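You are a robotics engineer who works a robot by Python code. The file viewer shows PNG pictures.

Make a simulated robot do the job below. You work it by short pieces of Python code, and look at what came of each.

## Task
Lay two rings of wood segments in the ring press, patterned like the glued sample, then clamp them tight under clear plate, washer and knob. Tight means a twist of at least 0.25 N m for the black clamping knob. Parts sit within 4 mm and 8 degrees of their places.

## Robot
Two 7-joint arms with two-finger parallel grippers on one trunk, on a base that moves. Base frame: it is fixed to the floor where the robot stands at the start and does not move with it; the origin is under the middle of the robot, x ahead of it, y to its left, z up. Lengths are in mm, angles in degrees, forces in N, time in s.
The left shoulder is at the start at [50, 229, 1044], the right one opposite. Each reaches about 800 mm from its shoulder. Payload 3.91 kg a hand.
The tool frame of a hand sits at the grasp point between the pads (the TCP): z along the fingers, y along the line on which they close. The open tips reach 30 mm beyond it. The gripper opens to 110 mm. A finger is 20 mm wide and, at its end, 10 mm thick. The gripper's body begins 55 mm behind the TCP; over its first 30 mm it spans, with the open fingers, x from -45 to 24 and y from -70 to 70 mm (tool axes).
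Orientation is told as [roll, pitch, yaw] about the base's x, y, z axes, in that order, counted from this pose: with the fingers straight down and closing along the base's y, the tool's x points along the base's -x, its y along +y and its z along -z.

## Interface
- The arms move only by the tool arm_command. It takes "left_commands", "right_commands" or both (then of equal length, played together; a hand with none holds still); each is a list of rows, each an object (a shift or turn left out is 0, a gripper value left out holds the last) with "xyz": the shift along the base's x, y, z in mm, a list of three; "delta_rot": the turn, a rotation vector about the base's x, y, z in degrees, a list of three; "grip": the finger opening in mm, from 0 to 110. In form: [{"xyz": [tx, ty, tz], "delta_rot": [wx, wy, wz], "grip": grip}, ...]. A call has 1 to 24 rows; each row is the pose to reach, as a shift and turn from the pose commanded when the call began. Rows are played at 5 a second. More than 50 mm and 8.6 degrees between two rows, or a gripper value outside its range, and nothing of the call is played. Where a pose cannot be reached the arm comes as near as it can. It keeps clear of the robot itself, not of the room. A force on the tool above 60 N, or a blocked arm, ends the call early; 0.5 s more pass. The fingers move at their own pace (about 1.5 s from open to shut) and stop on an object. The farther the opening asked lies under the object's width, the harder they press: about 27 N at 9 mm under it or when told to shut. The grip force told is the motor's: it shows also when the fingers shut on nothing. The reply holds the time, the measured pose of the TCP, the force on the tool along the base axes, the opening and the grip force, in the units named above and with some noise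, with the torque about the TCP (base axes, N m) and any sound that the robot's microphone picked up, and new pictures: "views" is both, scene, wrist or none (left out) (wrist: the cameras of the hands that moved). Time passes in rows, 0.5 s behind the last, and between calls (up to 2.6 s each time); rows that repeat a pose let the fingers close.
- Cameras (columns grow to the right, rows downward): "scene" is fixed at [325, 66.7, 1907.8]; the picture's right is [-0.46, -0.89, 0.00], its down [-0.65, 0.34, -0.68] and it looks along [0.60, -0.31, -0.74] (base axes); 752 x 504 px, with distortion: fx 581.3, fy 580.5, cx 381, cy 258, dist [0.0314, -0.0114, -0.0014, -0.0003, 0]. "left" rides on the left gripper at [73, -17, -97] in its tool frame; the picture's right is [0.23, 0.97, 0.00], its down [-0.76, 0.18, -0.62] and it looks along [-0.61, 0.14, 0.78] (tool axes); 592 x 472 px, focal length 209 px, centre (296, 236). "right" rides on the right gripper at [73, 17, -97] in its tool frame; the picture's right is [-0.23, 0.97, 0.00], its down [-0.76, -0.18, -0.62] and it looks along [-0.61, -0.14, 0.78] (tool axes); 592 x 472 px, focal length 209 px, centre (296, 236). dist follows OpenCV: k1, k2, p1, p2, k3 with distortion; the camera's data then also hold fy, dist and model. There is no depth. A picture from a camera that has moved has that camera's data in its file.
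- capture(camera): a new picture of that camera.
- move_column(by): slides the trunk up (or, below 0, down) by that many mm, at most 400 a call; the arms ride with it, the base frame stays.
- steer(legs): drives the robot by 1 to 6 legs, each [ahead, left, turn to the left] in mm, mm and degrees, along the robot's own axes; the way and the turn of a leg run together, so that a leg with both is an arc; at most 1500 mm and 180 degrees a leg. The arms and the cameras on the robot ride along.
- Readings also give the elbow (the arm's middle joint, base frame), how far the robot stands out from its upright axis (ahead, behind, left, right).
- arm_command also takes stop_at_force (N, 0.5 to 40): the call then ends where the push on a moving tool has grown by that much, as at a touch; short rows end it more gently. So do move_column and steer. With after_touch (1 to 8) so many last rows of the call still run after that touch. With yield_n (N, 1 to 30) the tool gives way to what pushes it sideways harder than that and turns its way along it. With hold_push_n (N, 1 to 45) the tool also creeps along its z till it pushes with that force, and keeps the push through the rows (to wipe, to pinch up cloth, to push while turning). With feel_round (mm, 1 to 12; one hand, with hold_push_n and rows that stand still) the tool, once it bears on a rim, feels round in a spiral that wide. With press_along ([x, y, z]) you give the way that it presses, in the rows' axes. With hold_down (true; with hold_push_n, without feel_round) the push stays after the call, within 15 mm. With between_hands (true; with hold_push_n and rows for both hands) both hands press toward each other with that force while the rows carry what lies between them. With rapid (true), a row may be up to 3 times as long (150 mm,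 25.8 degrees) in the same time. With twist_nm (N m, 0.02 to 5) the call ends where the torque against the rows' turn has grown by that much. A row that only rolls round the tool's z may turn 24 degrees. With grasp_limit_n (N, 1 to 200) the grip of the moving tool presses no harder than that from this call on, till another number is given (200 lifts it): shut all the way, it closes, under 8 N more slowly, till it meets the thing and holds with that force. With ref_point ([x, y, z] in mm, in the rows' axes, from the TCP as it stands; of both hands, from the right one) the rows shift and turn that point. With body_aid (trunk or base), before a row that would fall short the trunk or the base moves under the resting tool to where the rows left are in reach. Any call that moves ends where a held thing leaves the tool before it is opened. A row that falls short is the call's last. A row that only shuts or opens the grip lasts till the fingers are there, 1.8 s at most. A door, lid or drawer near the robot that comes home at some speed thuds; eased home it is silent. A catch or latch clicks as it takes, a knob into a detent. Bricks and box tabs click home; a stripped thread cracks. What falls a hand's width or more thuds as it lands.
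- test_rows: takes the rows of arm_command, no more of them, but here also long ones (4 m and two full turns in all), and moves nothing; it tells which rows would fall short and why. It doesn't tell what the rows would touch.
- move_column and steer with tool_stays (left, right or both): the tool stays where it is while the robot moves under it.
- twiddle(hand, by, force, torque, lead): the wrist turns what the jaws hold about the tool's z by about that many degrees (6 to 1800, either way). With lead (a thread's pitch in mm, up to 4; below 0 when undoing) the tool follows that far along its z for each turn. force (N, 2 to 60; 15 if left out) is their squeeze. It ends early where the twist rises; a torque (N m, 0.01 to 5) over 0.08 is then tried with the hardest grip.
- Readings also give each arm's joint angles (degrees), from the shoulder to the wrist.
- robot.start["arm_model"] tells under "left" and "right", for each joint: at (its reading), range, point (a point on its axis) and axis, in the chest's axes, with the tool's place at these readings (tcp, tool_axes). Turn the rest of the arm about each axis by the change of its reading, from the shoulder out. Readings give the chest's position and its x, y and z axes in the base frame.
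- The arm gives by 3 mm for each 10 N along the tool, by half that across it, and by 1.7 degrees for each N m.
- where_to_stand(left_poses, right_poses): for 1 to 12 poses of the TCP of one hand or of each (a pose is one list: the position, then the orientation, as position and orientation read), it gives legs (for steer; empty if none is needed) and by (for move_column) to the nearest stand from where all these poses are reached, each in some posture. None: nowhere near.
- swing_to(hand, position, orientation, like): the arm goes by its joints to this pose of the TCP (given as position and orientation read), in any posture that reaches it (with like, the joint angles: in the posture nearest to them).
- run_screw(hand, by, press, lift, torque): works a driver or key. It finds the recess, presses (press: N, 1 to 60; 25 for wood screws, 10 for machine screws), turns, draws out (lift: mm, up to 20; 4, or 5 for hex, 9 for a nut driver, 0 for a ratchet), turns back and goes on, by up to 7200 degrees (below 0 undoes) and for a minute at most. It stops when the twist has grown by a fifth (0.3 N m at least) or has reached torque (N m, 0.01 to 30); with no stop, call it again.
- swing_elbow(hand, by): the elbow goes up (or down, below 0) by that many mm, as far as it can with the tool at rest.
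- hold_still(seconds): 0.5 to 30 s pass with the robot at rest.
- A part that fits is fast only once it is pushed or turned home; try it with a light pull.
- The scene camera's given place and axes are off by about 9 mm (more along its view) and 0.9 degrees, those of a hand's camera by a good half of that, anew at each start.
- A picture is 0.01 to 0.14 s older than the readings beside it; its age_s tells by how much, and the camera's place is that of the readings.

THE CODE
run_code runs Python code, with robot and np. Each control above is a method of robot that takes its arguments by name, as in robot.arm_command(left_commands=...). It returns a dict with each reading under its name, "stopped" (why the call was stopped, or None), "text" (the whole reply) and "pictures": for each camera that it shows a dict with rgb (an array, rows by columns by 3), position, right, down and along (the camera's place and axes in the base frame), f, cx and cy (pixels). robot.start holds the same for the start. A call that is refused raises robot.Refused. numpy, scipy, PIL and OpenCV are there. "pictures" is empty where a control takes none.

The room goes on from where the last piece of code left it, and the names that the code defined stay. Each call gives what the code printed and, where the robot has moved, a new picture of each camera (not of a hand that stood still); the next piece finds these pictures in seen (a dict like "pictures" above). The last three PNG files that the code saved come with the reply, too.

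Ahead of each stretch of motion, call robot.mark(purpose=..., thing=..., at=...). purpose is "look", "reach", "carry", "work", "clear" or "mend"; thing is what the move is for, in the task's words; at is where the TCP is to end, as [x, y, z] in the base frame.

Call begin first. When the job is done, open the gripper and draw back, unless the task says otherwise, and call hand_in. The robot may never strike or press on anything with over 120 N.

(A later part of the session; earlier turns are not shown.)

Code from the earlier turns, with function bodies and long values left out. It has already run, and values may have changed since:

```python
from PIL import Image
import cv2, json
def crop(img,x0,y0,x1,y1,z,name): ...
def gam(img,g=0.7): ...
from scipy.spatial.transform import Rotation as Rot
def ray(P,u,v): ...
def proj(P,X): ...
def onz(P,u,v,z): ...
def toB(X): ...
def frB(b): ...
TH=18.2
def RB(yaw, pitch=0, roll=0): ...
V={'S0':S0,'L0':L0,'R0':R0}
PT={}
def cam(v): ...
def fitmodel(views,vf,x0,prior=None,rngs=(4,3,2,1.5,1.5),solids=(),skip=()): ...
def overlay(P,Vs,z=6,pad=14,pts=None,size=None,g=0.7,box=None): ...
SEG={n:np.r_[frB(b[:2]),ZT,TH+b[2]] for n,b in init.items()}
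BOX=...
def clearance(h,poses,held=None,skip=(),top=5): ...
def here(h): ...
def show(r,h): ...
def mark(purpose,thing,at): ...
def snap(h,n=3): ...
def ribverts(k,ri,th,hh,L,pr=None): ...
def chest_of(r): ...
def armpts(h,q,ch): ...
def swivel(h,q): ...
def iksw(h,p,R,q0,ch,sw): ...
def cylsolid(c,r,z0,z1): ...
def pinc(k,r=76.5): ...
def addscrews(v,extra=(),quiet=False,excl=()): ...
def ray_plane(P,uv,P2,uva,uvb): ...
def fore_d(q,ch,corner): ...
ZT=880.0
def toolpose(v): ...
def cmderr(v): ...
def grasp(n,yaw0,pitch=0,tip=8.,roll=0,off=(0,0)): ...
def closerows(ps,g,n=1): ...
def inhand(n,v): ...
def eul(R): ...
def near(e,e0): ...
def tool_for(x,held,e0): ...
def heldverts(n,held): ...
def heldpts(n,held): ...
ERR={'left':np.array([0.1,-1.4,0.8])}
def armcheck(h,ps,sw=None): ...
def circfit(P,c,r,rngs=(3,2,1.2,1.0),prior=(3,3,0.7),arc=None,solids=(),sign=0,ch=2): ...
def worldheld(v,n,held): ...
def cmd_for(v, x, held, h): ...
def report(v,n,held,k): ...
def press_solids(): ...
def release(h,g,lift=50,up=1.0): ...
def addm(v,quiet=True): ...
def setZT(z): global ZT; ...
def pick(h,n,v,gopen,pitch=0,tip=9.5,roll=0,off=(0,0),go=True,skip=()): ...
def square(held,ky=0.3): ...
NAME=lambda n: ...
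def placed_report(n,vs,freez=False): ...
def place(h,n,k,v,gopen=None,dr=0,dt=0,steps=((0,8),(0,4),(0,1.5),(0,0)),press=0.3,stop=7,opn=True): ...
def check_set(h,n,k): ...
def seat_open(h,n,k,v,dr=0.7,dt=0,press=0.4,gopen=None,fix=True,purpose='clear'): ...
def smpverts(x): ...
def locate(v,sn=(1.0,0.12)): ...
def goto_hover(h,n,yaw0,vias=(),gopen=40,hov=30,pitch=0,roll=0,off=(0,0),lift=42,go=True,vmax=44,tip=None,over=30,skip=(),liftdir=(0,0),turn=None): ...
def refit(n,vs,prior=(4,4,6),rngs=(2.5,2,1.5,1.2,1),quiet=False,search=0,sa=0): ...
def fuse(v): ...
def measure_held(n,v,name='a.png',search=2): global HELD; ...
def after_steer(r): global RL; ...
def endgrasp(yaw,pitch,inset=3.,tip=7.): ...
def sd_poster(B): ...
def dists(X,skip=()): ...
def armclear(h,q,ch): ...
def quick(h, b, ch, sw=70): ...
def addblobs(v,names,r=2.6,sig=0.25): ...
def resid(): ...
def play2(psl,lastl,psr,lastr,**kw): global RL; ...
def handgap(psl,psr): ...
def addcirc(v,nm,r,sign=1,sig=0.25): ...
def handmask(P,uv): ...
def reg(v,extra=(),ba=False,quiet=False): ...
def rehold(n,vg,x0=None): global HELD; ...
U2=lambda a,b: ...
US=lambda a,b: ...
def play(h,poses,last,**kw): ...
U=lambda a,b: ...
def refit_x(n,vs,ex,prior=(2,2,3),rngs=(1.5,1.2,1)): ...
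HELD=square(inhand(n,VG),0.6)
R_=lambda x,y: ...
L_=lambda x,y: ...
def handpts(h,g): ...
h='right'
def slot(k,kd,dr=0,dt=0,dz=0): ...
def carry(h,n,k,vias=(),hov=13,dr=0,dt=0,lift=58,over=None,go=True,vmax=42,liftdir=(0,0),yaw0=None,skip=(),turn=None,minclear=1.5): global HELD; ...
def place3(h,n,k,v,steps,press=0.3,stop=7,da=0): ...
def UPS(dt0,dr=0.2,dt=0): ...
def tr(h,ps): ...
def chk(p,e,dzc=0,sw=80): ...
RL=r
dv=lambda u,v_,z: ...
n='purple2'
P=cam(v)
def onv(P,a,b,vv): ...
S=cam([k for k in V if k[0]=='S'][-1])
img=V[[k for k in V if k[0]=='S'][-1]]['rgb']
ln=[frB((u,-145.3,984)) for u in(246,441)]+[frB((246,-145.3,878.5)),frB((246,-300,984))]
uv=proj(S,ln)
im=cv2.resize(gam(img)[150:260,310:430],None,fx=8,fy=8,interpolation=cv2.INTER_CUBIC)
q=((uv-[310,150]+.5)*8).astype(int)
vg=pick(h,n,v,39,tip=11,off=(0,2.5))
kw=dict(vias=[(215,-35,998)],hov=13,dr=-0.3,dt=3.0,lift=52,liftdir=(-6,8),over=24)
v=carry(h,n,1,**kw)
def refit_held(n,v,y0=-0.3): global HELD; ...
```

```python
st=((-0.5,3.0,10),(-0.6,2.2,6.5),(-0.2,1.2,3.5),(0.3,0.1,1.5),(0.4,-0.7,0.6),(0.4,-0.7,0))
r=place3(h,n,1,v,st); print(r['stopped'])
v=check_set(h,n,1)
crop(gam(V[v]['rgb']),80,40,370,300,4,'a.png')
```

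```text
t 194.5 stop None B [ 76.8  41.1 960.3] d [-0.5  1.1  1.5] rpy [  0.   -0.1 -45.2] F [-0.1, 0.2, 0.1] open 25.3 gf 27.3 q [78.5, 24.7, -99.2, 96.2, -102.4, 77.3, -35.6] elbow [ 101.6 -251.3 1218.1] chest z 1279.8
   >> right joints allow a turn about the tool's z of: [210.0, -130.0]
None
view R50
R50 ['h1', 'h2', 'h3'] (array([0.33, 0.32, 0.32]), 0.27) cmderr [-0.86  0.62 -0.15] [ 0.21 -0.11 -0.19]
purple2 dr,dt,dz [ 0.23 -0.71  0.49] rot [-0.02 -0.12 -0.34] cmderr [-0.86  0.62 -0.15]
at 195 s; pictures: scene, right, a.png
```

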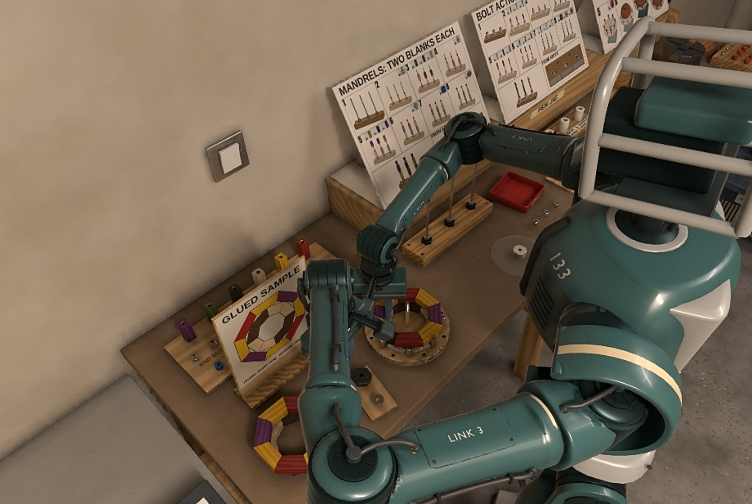

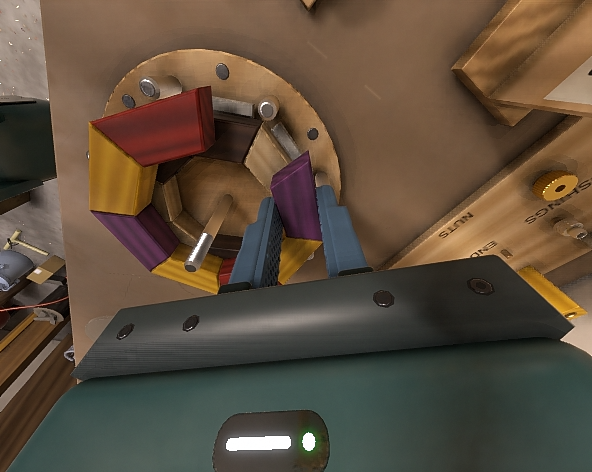

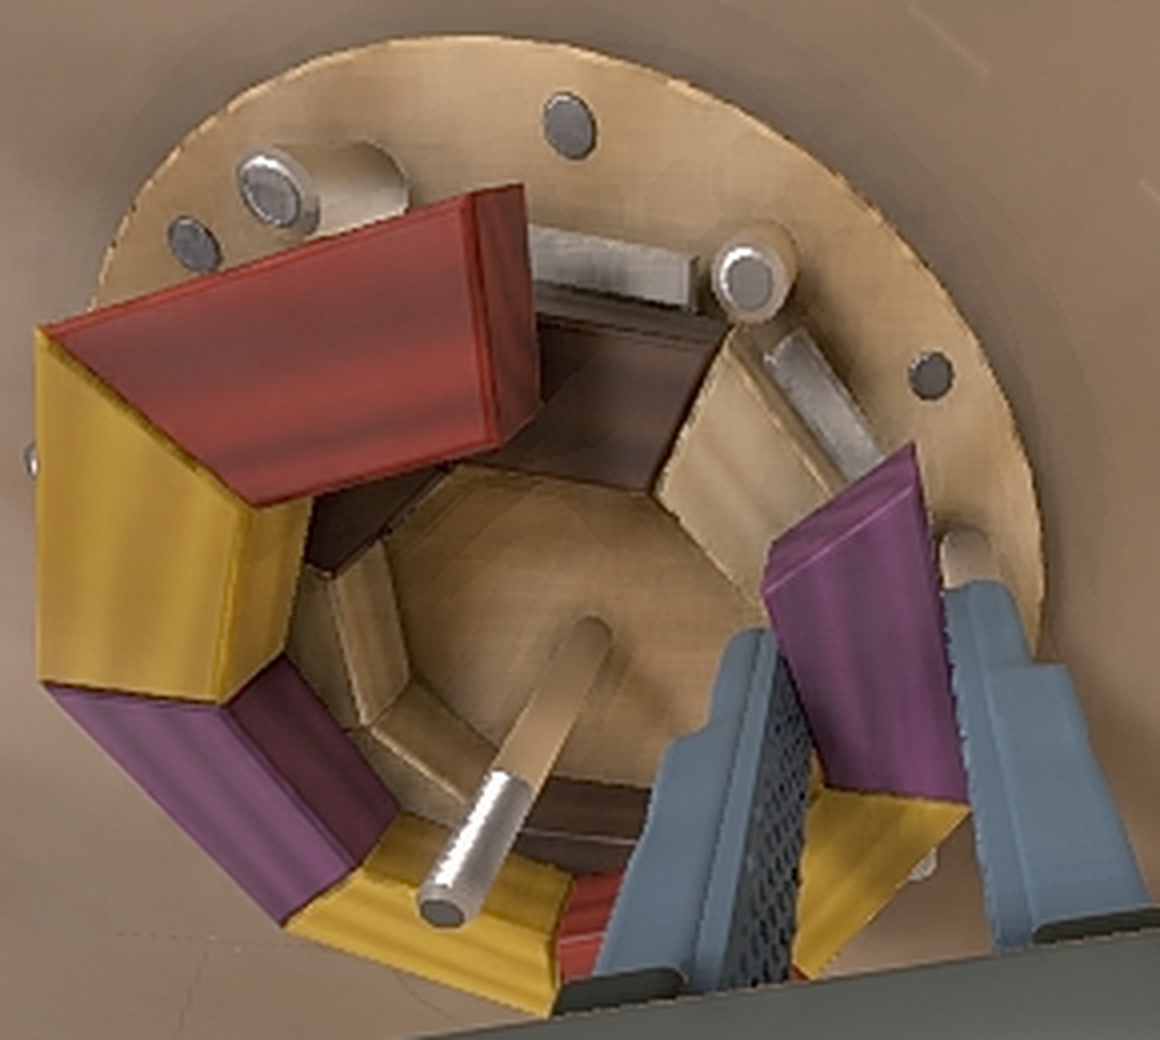

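```python
w=seat_open(h,n,1,v,dr=0.2,dt=-0.7,fix=False); placed_report(n,[w]); placed_report('red2',[w])
n='yellow1'; x0=SEG[n].copy(); refit(n,['R44','R45'],search=2)
for off in(14,16,18,20):
    g_=25.6+2*(off+3.5); p,e=grasp(n,22,0,11.5,0,(0,off)); print(off,g_,clearance(h,[(p,RB(*e),g_),(p+[0,0,10],RB(*e),g_)],skip=('bench',)))
goto_hover(h,n,22,vias=[],gopen=69,hov=30,over=32,lift=34,off=(0,18),go=False)
```

```text
t 195.1 stop None B [ 76.9  41.  960.2] d [-0.4  1.1  1.4] rpy [  0.   -0.1 -45.2] F [-0.3, 0.0, -0.1] open 35.0 gf 0.0 q [78.5, 24.7, -99.2, 96.2, -102.4, 77.3, -35.6] elbow [ 101.6 -251.3 1218.1] chest z 1279.8
   >> right joints allow a turn about the tool's z of: [210.0, -130.0]
view R51
R51 ['h1', 'h2', 'h3'] (array([0.33, 0.32, 0.32]), 0.11) cmderr [-0.78  0.7  -0.31] [ 0.22 -0.13 -0.2 ]
purple2 slot 1 dr,dt,dz,da [ 0.48 -0.48  0.   -0.36] sd [0.1  0.1  0.01 0.28] (33, 0.17)
red2 slot 3 dr,dt,dz,da [-0.05  0.47  0.    0.22] sd [0.06 0.1  0.01 0.13] (45, 0.18)
coarse (np.float64(1.0), np.float64(1.0), np.float64(0.0))
yellow1 [ 237.67 -103.25] 111.41 moved [-0.46 -0.69 -0.53] sd [0.16 0.18 0.61] (41, 0.17)
14 60.6 [('box', (1.7, 0)), ('yellow1', (3.5, 0)), ('poster', (10.5, 0)), ('board', (11.1, 0)), ('mbase', (45.6, 0))]
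16 64.6 [('box', (3.5, 0)), ('yellow1', (3.5, 0)), ('board', (7.3, 0)), ('poster', (12.4, 0)), ('mbase', (45.6, 0))]
18 68.6 [('yellow1', (3.5, 0)), ('board', (3.6, 0)), ('box', (5.4, 0)), ('poster', (14.3, 0)), ('mbase', (45.6, 0))]
20 72.6 [('board', (0.4, 0)), ('yellow1', (3.5, 0)), ('box', (6.7, 0)), ('poster', (16.2, 0)), ('mbase', (45.6, 0))]
13 to yaw [21.4  0.   0. ] [('purple2', (4.0, 0)), ('box', (6.8, 12)), ('yellow2', (8.3, 0)), ('pins', (11.3, 0)), ('poster', (18.1, 12))] ('arm', {'fore': ('m1', 49), 'elbow': ('m3', 80), 'upper': ('m3', 98)}, 'ikerr', 0, 'q end', array([  74.,   42.,  -92.,   81., -100.,   77., -135.]), 'sw', 88)
NOT RUN
at 195 s; pictures: scene, right
```

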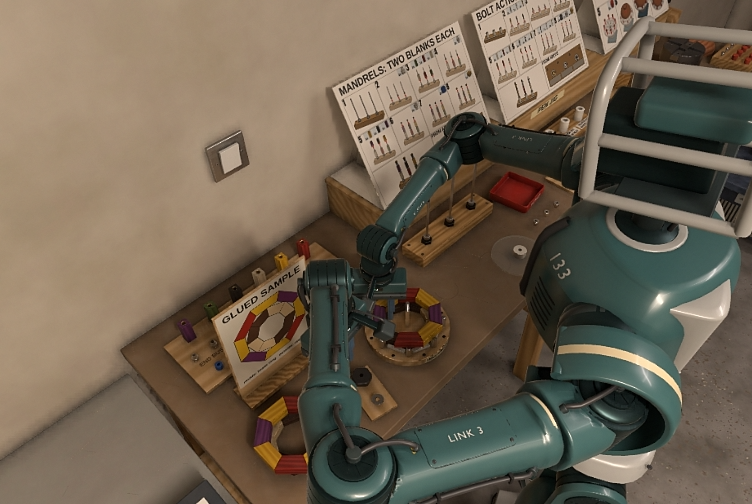

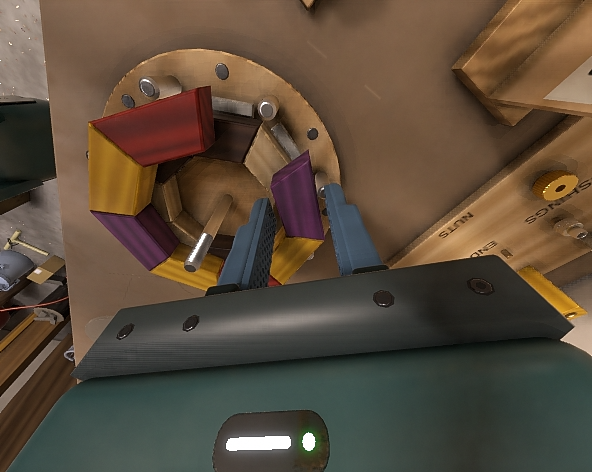

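```python
v=goto_hover(h,n,22,vias=[],gopen=67,hov=30,over=32,lift=34,off=(0,17.5))
if v:
    print(toB(SEG[n][:3]),SEG[n][3]-TH)
    im=refit(n,[v],search=3); Image.fromarray(im).save('a.png')
    Image.fromarray(gam(V[v]['rgb'])).resize((1184,944),Image.LANCZOS).save('b.png')
```

```text
13 to yaw [21.4  0.   0. ] [('purple2', (4.0, 0)), ('box', (7.3, 12)), ('yellow2', (8.3, 0)), ('pins', (11.3, 0)), ('poster', (18.6, 12))] ('arm', {'fore': ('m1', 49), 'elbow': ('m3', 80), 'upper': ('m3', 98)}, 'ikerr', 0, 'q end', array([  74.,   42.,  -91.,   81., -100.,   77., -136.]), 'sw', 88)
t 198.2 stop None B [230.1 -86.2 950.4] d [-1.3  1.  -0.6] rpy [-0.2 -0.2 21.2] F [-0.2, -0.9, -0.6] open 67.0 gf 0.1 q [79.9, 41.6, -100.3, 81.2, -95.5, 72.1, -134.5] elbow [  99.2 -343.3 1231.1] chest z 1279.9
   >> right joints allow a turn about the tool's z of: [310.0, -30.0]
view R52
R52 ['m2'] (array([0.46, 0.51, 0.91]), 0.05) cmderr [-0.84  0.51 -0.1 ] [-0.07 -0.13 -0.2 ]
[ 237.7 -103.3  879.4] 111.40607390243566
coarse (np.float64(0.0), np.float64(0.0), np.float64(0.0))
yellow1 [ 238.19 -102.86] 111.56 moved [0.37 0.54 0.15] sd [0.11 0.08 0.27] (36, 0.06)
at 198 s; pictures: scene, right, a.png, b.png
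```

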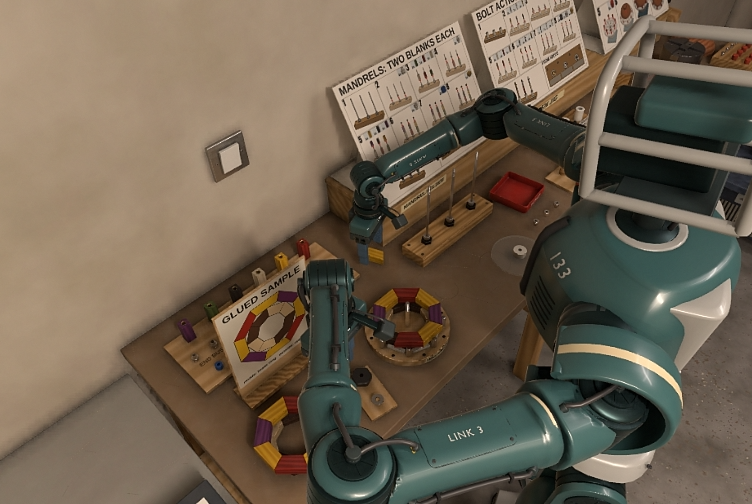

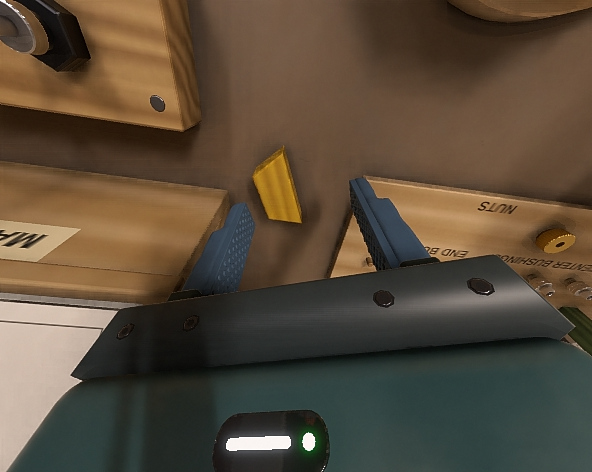

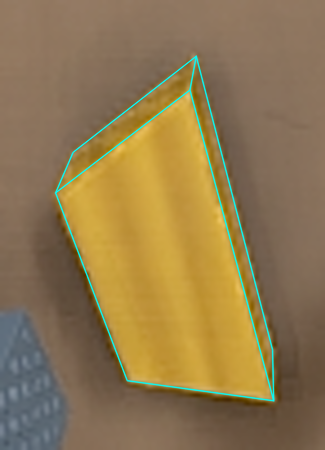

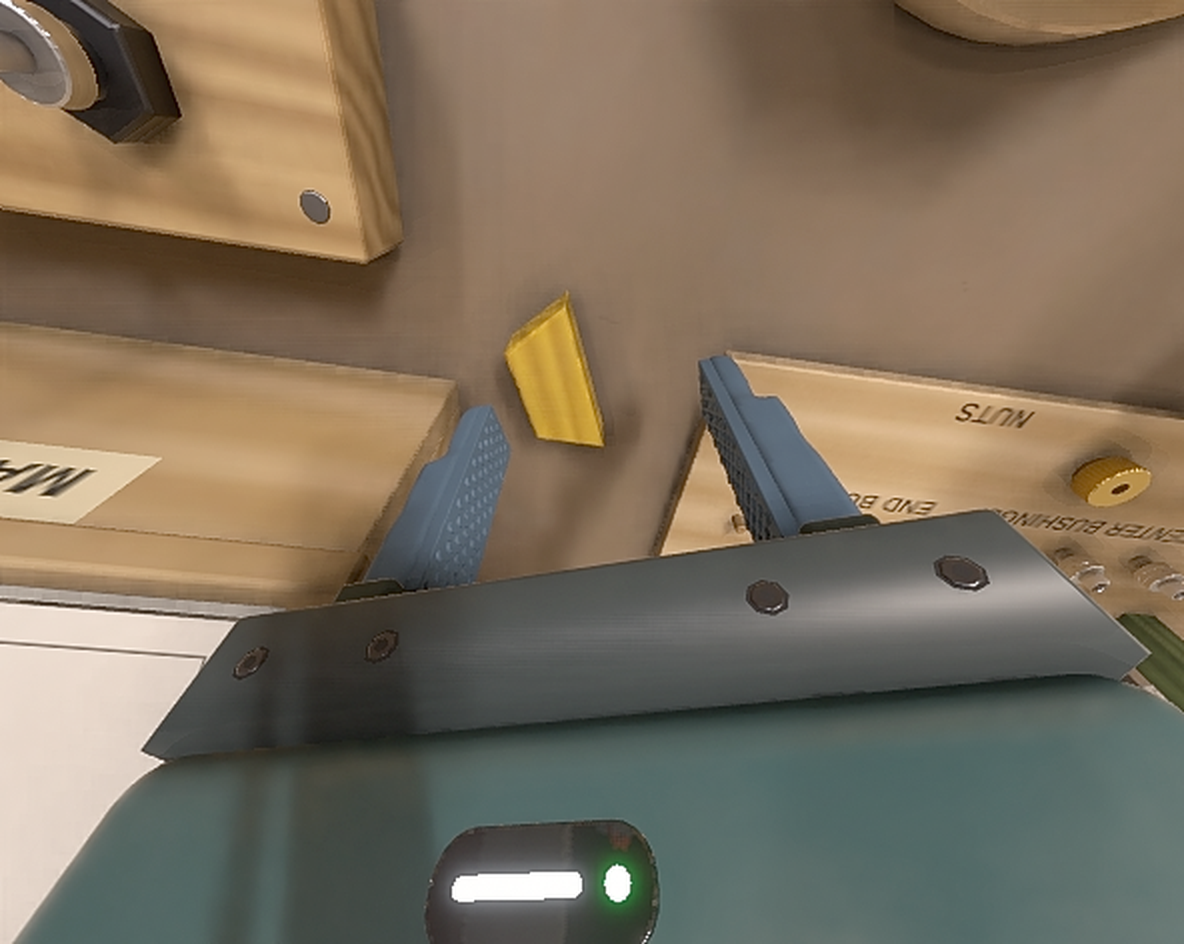

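```python
P=cam(v); print('box foot corner',toB(onz(P,457/2-.5,381/2-.5,ZT-.9)).round(1),'board',toB(onz(P,729/2-.5,353/2-.5,887.5)).round(1))
vg=pick(h,n,v,67,tip=11.3,off=(0,17.3)); measure_held(n,vg,search=3)
```

```text
box foot corner [ 249.3 -145.3  878.5] board [217.2 -38.3 887.5]
4 [('yellow1', (3.4, 3)), ('board', (4.7, 3)), ('box', (5.0, 2)), ('bench', (9.0, 3)), ('poster', (13.4, 3))] ('arm', {'fore': ('m1', 34), 'elbow': ('m2', 83), 'upper': ('m2', 101)}, 'ikerr', 0, 'q end', array([  76.,   40., -100.,   78.,  -97.,   70., -136.]), 'sw', 82)
t 200.1 stop None B [234.5 -88.7 932.4] d [ 2.3 -0.5 11.9] rpy [-2.2 -1.  21.2] F [-0.4, -7.3, 26.7] open 14.2 gf 0.0 q [78.2, 39.8, -101.1, 78.7, -97.8, 70.9, -134.2] elbow [  97.  -332.8 1221.2] chest z 1279.8
   >> right joints allow a turn about the tool's z of: [310.0, -30.0]
view R53
R53 ['m2'] (array([0.47, 0.54, 0.87]), 0.05) cmderr [ 0.66 -0.63 13.4 ] [-1.05 -2.03 -0.58]
coarse (np.float64(-3.0), np.float64(-3.0), np.float64(0.0))
yellow1 [229.15 -90.6 ] 115.21 moved [-0.19  0.56  3.65] sd [0.36 0.28 1.76] (22, 0.04)
held [ 5.18  1.23 54.42] rot [  85.98    2.16 -179.26]
at 200 s; pictures: scene, right, a.png
```

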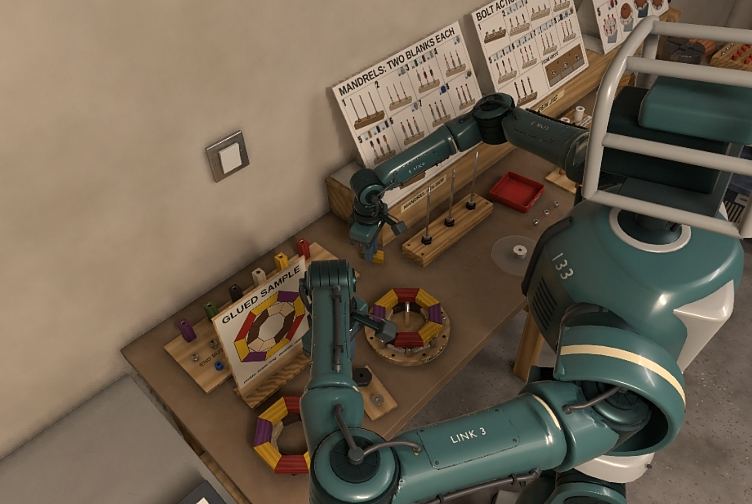

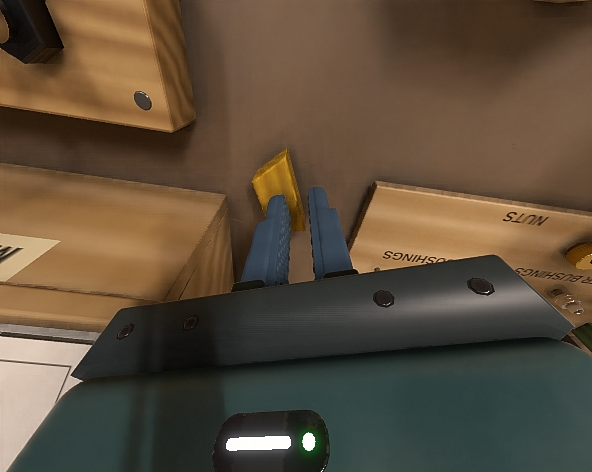

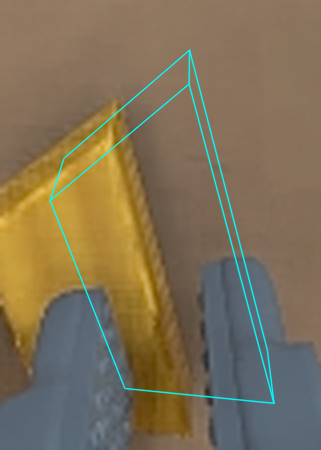

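```python
F=np.array(RL['right_ft_force']); T=np.array(RL['right_torque'])*1000; print(F,T,RL['text'][:1200])
p,R=toolpose(vg); Ft=R.T@F; Tt=R.T@T; r0=np.cross(Ft,Tt)/(Ft@Ft); d=Ft/np.linalg.norm(Ft)
print('tool frame F',Ft,'T',Tt,'axial',Tt@d)
for z in(30,-36,-50,-55,-60,-80,-100,-150,-190):
    X=r0+d*(z-r0[2])/d[2]; print(z,X.round(1),toB(p+R@X).round(1))
print('TCP',toB(p))
crop(gam(seen['scene']['rgb']),320,140,440,280,8,'a.png')
vl=snap('left'); crop(gam(V[vl]['rgb']),0,130,140,330,6,'b.png')
```

```text
[-0.4 -7.3 26.7] [-800. -720. -220.] t: 200.1
left_position: [838.8, -104.9, 1107.1]
left_orientation: [0.0, -0.3, 28.4]
left_ft_force: [0.4, 0.1, 0.7]
left_mean force: [-0.09, -0.4, 0.09]
left_torque: [0.01, -0.01, -0.01]
left_opening: 32.6
left_gripper_force: 0.1
left_joint angles: [102.6, 42.8, -102.3, 110.8, 97.1, -83.3, 51.3]
left_elbow: [557.5, -7.8, 1326.9]
right_position: [1195.5, -333.0, 932.4]
right_orientation: [-2.2, -1.0, 39.4]
right_ft_force: [-0.4, -7.3, 26.7]
right_mean force: [-1.09, -7.29, 27.87]
right_torque: [-0.8, -0.72, -0.22]
right_opening: 14.2
right_gripper_force: 0.0
right_joint angles: [78.2, 39.8, -101.1, 78.7, -97.8, 70.9, -134.2]
right_elbow: [1141.1, -607.8, 1221.2]
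right joints allow a turn about the tool's z of: [310.0, -30.0]
trunk travel left (down, up): [-500.0, 3.0]
robot x, y, heading: [647.2, -513.5, 43.7]
stands out: [567.0, 295.0, 490.0, 479.0]
chest position: [641.4, -513.0, 1279.8]
chest axes: [[0.7232, 0.6906, 0.003], [-0.6906, 0.7232, -0.0008], [-0.0027, -0.0015, 1.0]]
tool frame F [  4.5  -6.4 -26.6] T [1078.5  -41.3  204.9] axial -10.764788878278617
30 [ -6.8 -33.5  30. ] [ 252.1 -117.9  905.2]
-36 [  4.5 -49.3 -36. ] [ 245.5 -134.9  971.6]
-50 [  6.9 -52.7 -50. ] [ 244.1 -138.5  985.7]
-55 [  7.7 -53.9 -55. ] [ 243.6 -139.7  990.7]
-60 [  8.6 -55.1 -60. ] [ 243.1 -141.   995.7]
-80 [ 12.  -59.9 -80. ] [ 241.1 -146.1 1015.8]
-100 [  15.4  -64.6 -100. ] [ 239.1 -151.3 1035.9]
-150 [  23.9  -76.6 -150. ] [ 234.1 -164.1 1086.2]
-190 [  30.7  -86.2 -190. ] [ 230.1 -174.3 1126.4]
TCP [232.9 -88.3 933.9]
view L40
at 200 s; pictures: a.png, b.png
```

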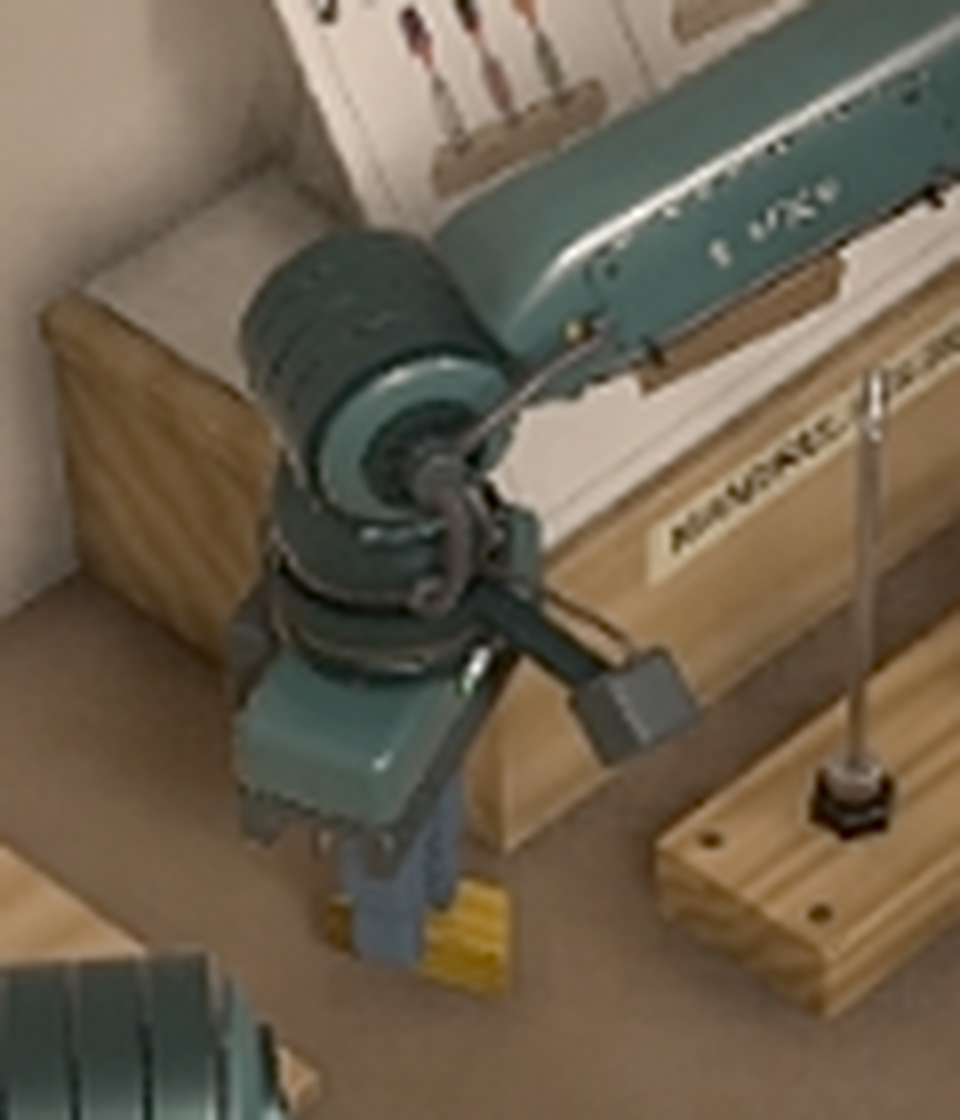

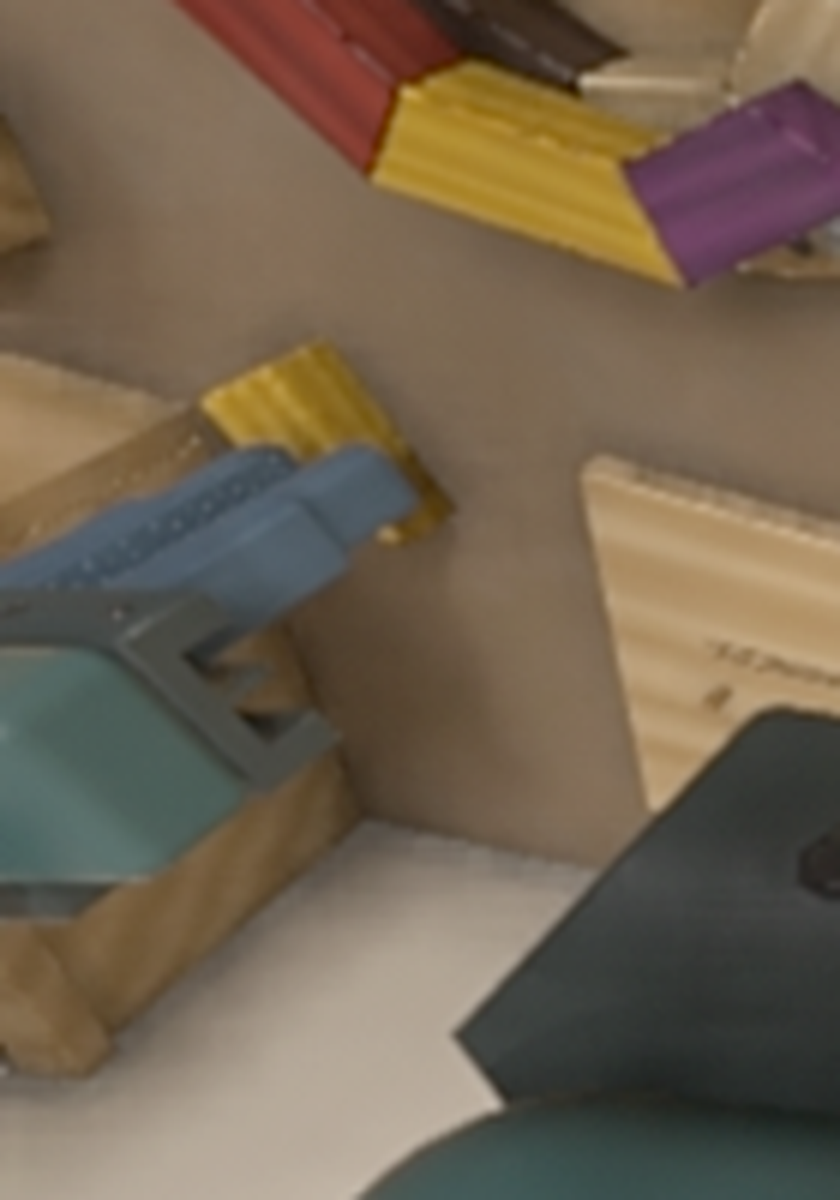

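```python
BOX['box']=((241.5,-1500,800),(445,-139,991))
SEG[n]=np.r_[frB((238.19,-102.86,879.4)),111.56+TH]; BOX['board']=((216.5,-38.5,800),(377,394,888))
for off,tip in[(23,12.5),(24,12.5),(25,12.5)]:
    g_=25.6+2*(off+3); p,e=grasp(n,22,0,tip,0,(0,off)); print(off,g_,clearance(h,[(p,RB(*e),g_)],skip=('bench',)))
p,e=grasp(n,22,0,12.5,0,(0,24.5)); dp,dr_=cmderr('R52'); p0,e0,g=here(h); pc=p-dp
mark('mend',NAME(n),pc+[0,0,22])
ps=[(p0+[0,0,11],RB(*e0),g),(p0+[0,0,19],RB(*e0),g),((p0+pc)/2+[0,0,22],RB(*e),81),(pc+[0,0,22],RB(*e),81),(pc+[0,0,22],RB(*e),81)]
r=play(h,ps,np.r_[pc+[0,0,22],e,81]); v=snap(h); reg(v)
im=refit(n,[v],search=3); Image.fromarray(im).save('a.png')
```

```text
23 77.6 [('box', (1.7, 0)), ('board', (1.9, 0)), ('yellow1', (3.0, 0)), ('poster', (18.4, 0)), ('mbase', (46.5, 0))]
24 79.6 [('box', (1.7, 0)), ('board', (1.9, 0)), ('yellow1', (3.0, 0)), ('poster', (18.4, 0)), ('mbase', (46.5, 0))]
25 81.6 [('box', (1.7, 0)), ('board', (1.9, 0)), ('yellow1', (3.0, 0)), ('poster', (18.4, 0)), ('mbase', (46.5, 0))]
t 201.5 stop None B [229.9 -79.4 942.4] d [-0.4  1.4 -1.6] rpy [ 0.1 -0.2 21.6] F [-0.1, 0.1, 0.4] open 81.2 gf 0.1 q [78.8, 40.3, -99.9, 80.0, -95.8, 71.5, -134.7] elbow [  98.9 -332.1 1230.4] chest z 1280.6
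   >> right joints allow a turn about the tool's z of: [310.0, -30.0]
view R54
R54 ['m2'] (array([0.47, 0.54, 0.88]), 0.04) cmderr [-1.35  0.61 -0.44] [0.15 0.06 0.05]
coarse (np.float64(0.0), np.float64(0.0), np.float64(0.0))
yellow1 [ 237.89 -102.83] 111.85 moved [-0.29 -0.07  0.29] sd [0.1  0.07 0.26] (36, 0.06)
at 201 s; pictures: scene, right, a.png
```

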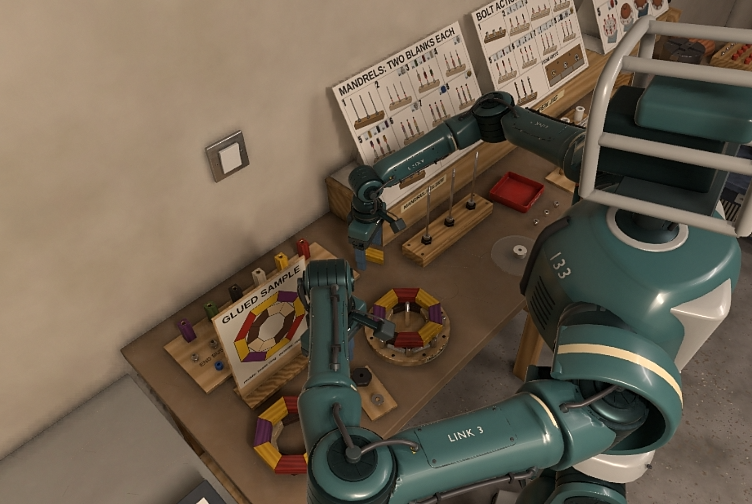

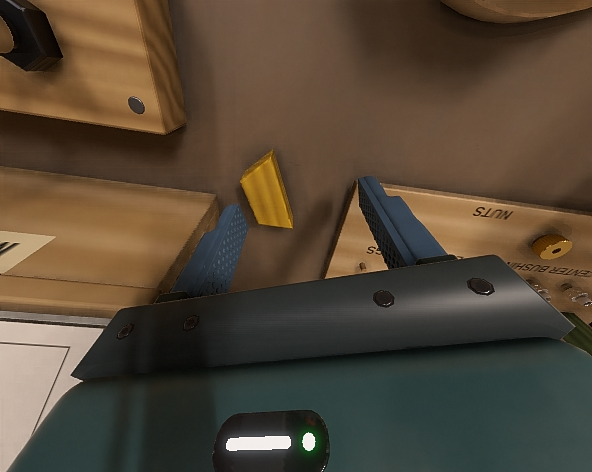

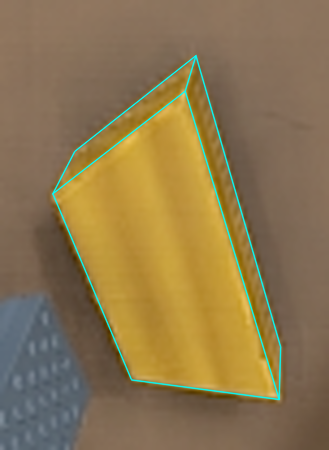

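```python
p,e=grasp(n,22,0,12.3,0,(0,24.8)); dp,dr_=cmderr(v); pc=p-dp-[0,0,0.2]; e=e-[dr_[2],0,0]
mark('reach',NAME(n),p)
ps=[(pc+[0,0,z],RB(*e),81) for z in(17,12,7.5,3.5,1,0)]; ps=closerows(ps,14.6,2)
r=play(h,ps,np.r_[pc,e,14.6],stop_at_force=5); print(r['stopped']); vg=snap(h)
if not r['stopped']: measure_held(n,vg,search=3)
```

```text
t 204.2 stop None B [229.8 -80.2 919.3] d [-0.2  0.6 -2.6] rpy [ 0.1 -0.2 21.6] F [0.2, -0.2, -0.1] open 24.9 gf 26.6 q [76.5, 39.2, -100.4, 77.7, -96.7, 69.3, -135.4] elbow [  97.6 -326.9 1217.3] chest z 1280.7
   >> right joints allow a turn about the tool's z of: [310.0, -30.0]
None
view R55
R55 ['m2'] (array([0.5 , 0.62, 0.87]), 0.03) cmderr [-0.66 -0.3  -1.32] [ 0.13  0.04 -0.27]
coarse (np.float64(0.0), np.float64(0.0), np.float64(0.0))
yellow1 [229.22 -81.08] 111.1 moved [ 0.12 -0.28 -0.75] sd [0.11 0.13 0.37] (20, 0.07)
held [-0.07 -0.32 41.22] rot [  90.43   -0.12 -179.95]
at 204 s; pictures: scene, right, a.png
```

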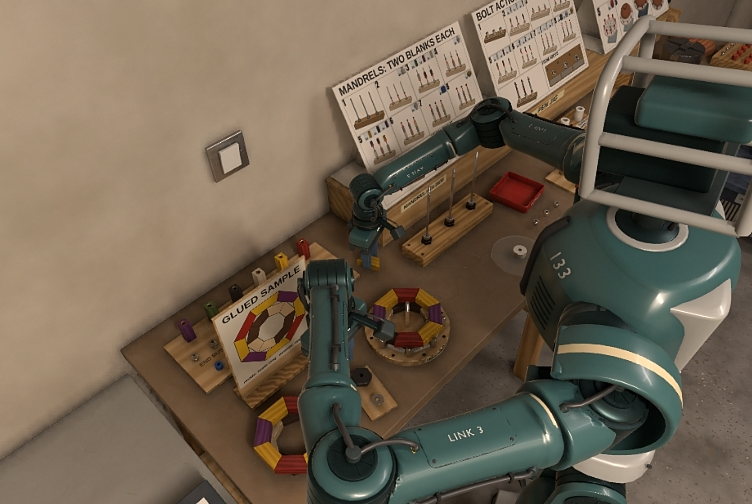

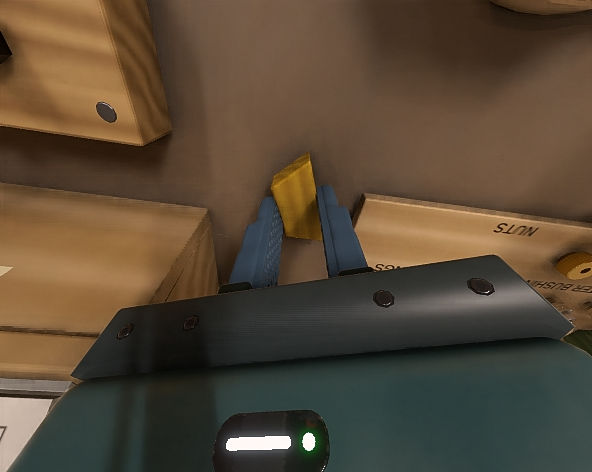

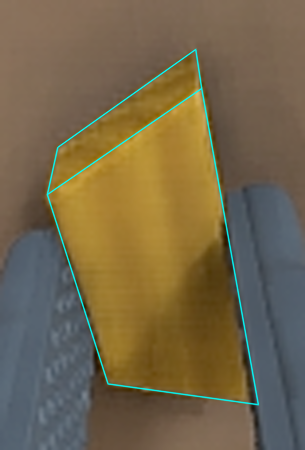

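```python
ERR['right']=np.array([-0.6,0.6,-0.6])
kw=dict(vias=[(130,30,1000)],hov=23.5,dr=2.8,dt=0,lift=56,liftdir=(-9,14),over=16)
v=carry(h,n,2,**kw)
if v: placed_report('purple2',[v]); placed_report('red2',[v]); Image.fromarray(refit_held(n,v)).save('a.png'); report(v,n,HELD,2)
```

```text
10 to yaw [0.1 0.1 0. ] [('red2', (5.7, 9)), ('purple2', (5.8, 9)), ('box', (7.0, 0)), ('board', (16.6, 0)), ('pins', (16.9, 9))] ('arm', {'fore': ('m1', 45), 'elbow': ('m2', 87), 'upper': ('m2', 105)}, 'ikerr', 0, 'q end', array([  86.,   19., -106.,  100.,  -97.,   74.,  -72.]), 'sw', 81)
t 206.6 stop None B [ 33.8  61.7 980.2] d [-0.5  1.2 -2.5] rpy [ 0.2 -0.3 -0.1] F [-0.8, 1.0, -0.9] open 24.9 gf 26.3 q [81.4, 20.1, -100.0, 100.5, -100.9, 78.9, -72.2] elbow [ 102.6 -223.4 1231.1] chest z 1279.4
   >> right joints allow a turn about the tool's z of: [250.0, -100.0]
view R56
R56 ['h2', 'h3', 'h4'] (array([0.39, 0.36, 0.39]), 0.23) cmderr [-1.68  0.24 -1.07] [ 0.31 -0.21 -0.19]
yellow1 dr,dt,dz [ 2.96  0.92 23.03] rot [-0.3  -0.23 -0.19] cmderr [-1.68  0.24 -1.07]
purple2 slot 1 dr,dt,dz,da [ 0.11  0.72 -0.    0.02] sd [0.71 0.45 0.01 0.97] (16, 0.05)
red2 slot 3 dr,dt,dz,da [-0.28  0.54  0.   -0.05] sd [0.07 0.08 0.01 0.22] (42, 0.13)
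[ 0.  -0.   0.3] [0.1 0.1 0.3] (20, 0.09)
[-0.  -0.3 41.2]
yellow1 dr,dt,dz [ 2.83  0.95 23.03] rot [-0.3  -0.23 -0.19] cmderr [-1.68  0.24 -1.07]
at 207 s; pictures: scene, right, a.png
```

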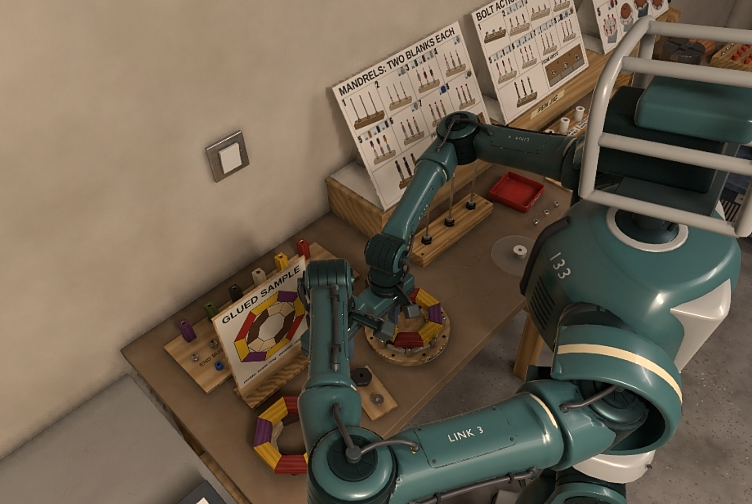

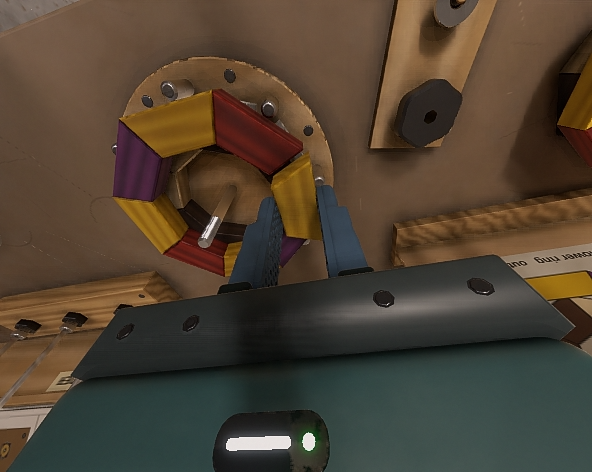

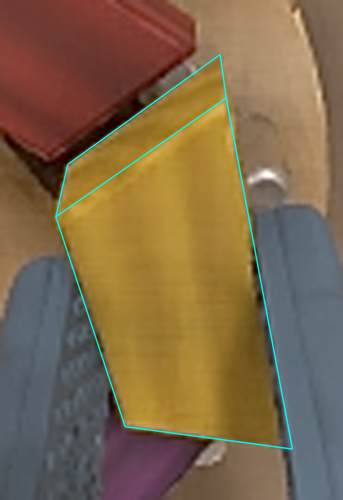

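```python
st=((2.9,0,20.5),(2.8,0,17),(2.4,0,13.5),(0.9,0,11.3),(-0.1,0,9.5),(-0.3,0,6.5),(-0.1,0,3.5),(0.1,0,1.3),(0.1,0,0))
r=place3(h,n,2,v,st); print(r['stopped'])
v=check_set(h,n,2); placed_report('red2',[v])
crop(gam(V[v]['rgb']),70,40,370,300,4,'a.png')
```

```text
t 208.7 stop None B [ 34.8  59.  958.4] d [-0.6  0.9 -1. ] rpy [-0.1  0.   0. ] F [0.6, 0.4, -0.2] open 24.9 gf 26.3 q [79.3, 20.1, -101.4, 99.1, -102.7, 77.1, -73.1] elbow [  99.8 -227.4 1220. ] chest z 1279.4
   >> right joints allow a turn about the tool's z of: [270.0, -100.0]
None
view R57
R57 ['h2', 'h3', 'h4'] (array([0.34, 0.33, 0.32]), 0.14) cmderr [-0.57  0.15 -0.19] [ 0.11 -0.18 -0.28]
yellow1 dr,dt,dz [-0.47 -0.96  0.58] rot [ 0.09  0.18 -0.08] cmderr [-0.57  0.15 -0.19]
red2 slot 3 dr,dt,dz,da [-0.21  0.34  0.   -0.01] sd [0.07 0.09 0.01 0.17] (50, 0.18)
at 209 s; pictures: scene, right, a.png
```

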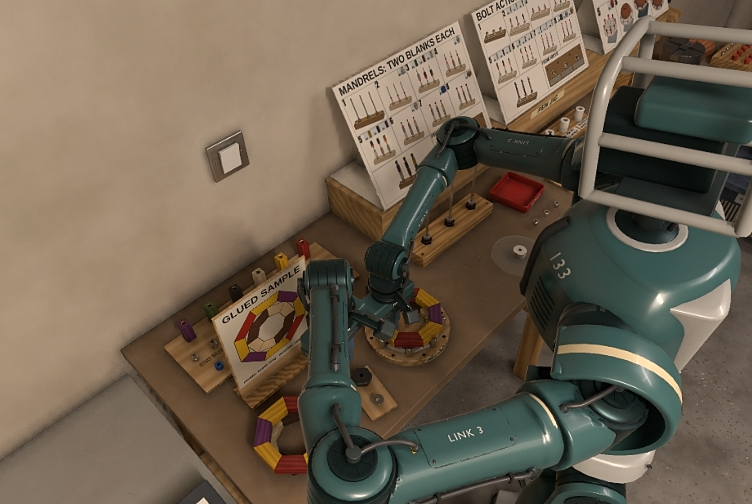

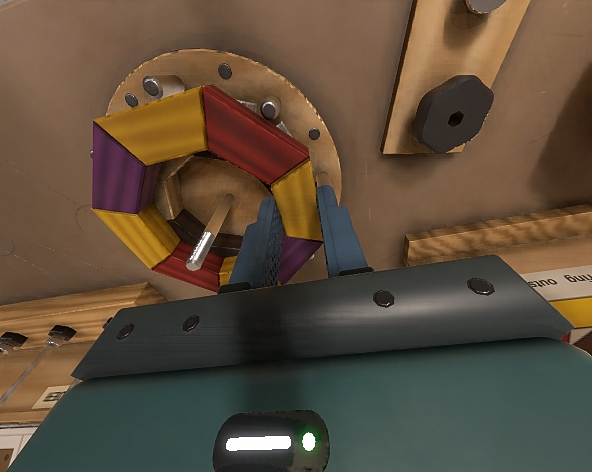

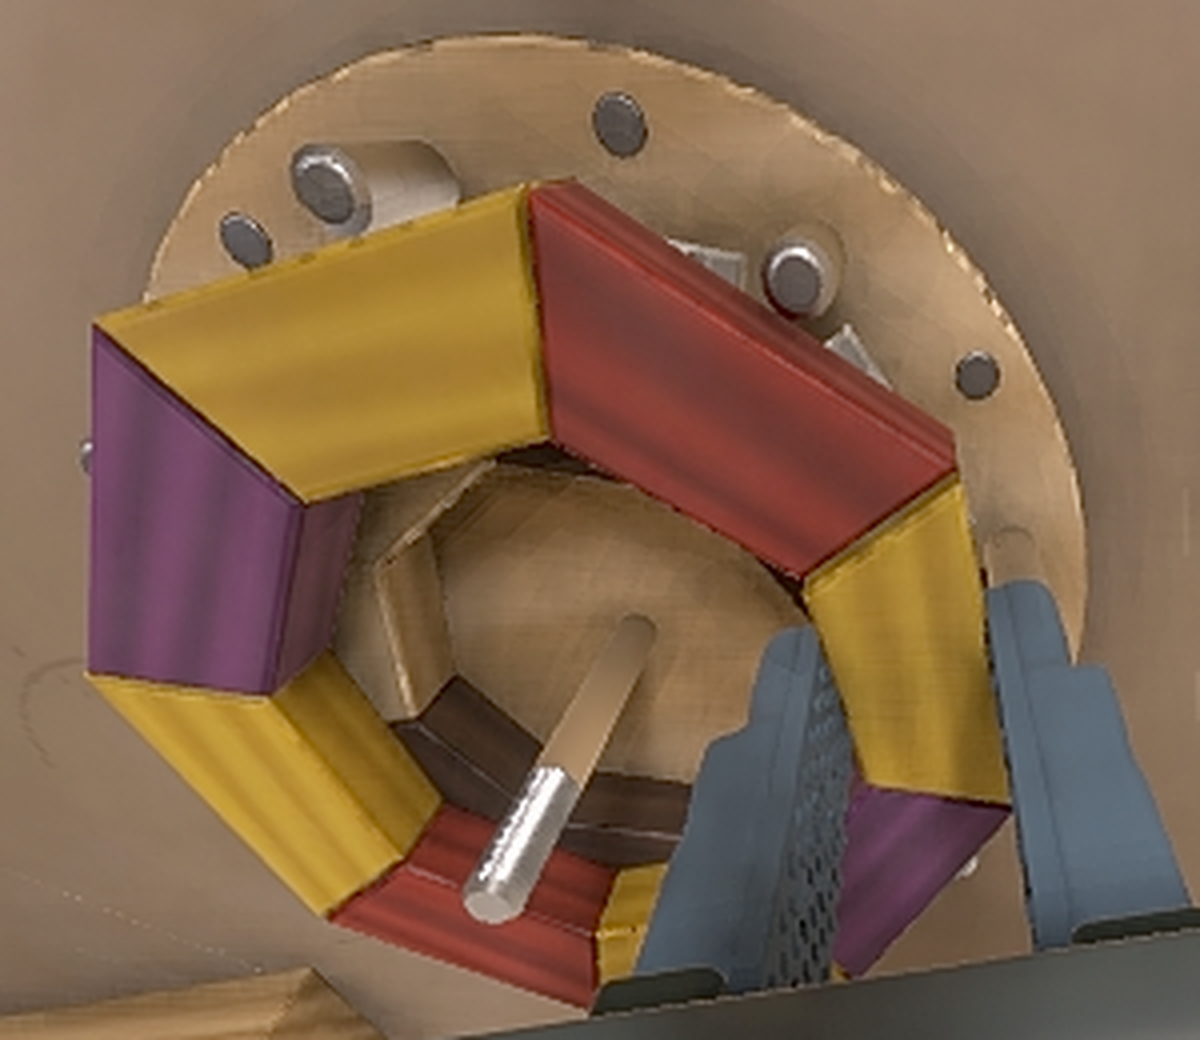

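```python
w=seat_open(h,n,2,v,dr=-0.4,dt=-0.9,fix=False); placed_report(n,[w])
print({k:toB(np.array(x[:3]) if not isinstance(x,dict) else x['X']).round(1) for k,x in PT.items()} if PT else None)
crop(gam(V['R37']['rgb']),0,130,200,290,6,'a.png'); crop(gam(V['R16']['rgb']),135,200,285,300,6,'b.png'); crop(gam(V[w]['rgb']),175,185,245,280,10,'c.png')
```

```text
t 209.3 stop None B [ 34.7  58.8 958.4] d [-0.6  0.7 -1. ] rpy [-0.1  0.   0. ] F [-0.3, -1.0, -0.6] open 34.8 gf 0.1 q [79.3, 20.1, -101.4, 99.1, -102.7, 77.1, -73.1] elbow [  99.8 -227.4 1220. ] chest z 1279.4
   >> right joints allow a turn about the tool's z of: [270.0, -100.0]
view R58
R58 ['h2', 'h3'] (array([0.34, 0.35, 0.38]), 0.04) cmderr [-0.83 -0.41 -0.7 ] [ 0.12 -0.18 -0.23]
yellow1 slot 2 dr,dt,dz,da [-0.75 -0.65  0.    0.03] sd [0.13 0.08 0.01 0.29] (25, 0.07)
{'knob': array([  9.5, 159.6, 909.6]), 'hub': array([ -11.6, -348.8,  900.1]), 'm1': array([ 141.9, -170.8,  910.4]), 'm2': array([ 186.1, -170.8,  910.3]), 'm3': array([ 142.8, -419. ,  909.9]), 'm4': array([ 186.5, -418.5,  910.6]), 'nutA': array([ -36.6, -462.4,  902.8]), 'nutB': array([ -36.7, -526.3,  903.6]), 'bushB': array([  15.9, -501.3,  905.1])}
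at 209 s; pictures: scene, right, a.png, b.png, c.png
```

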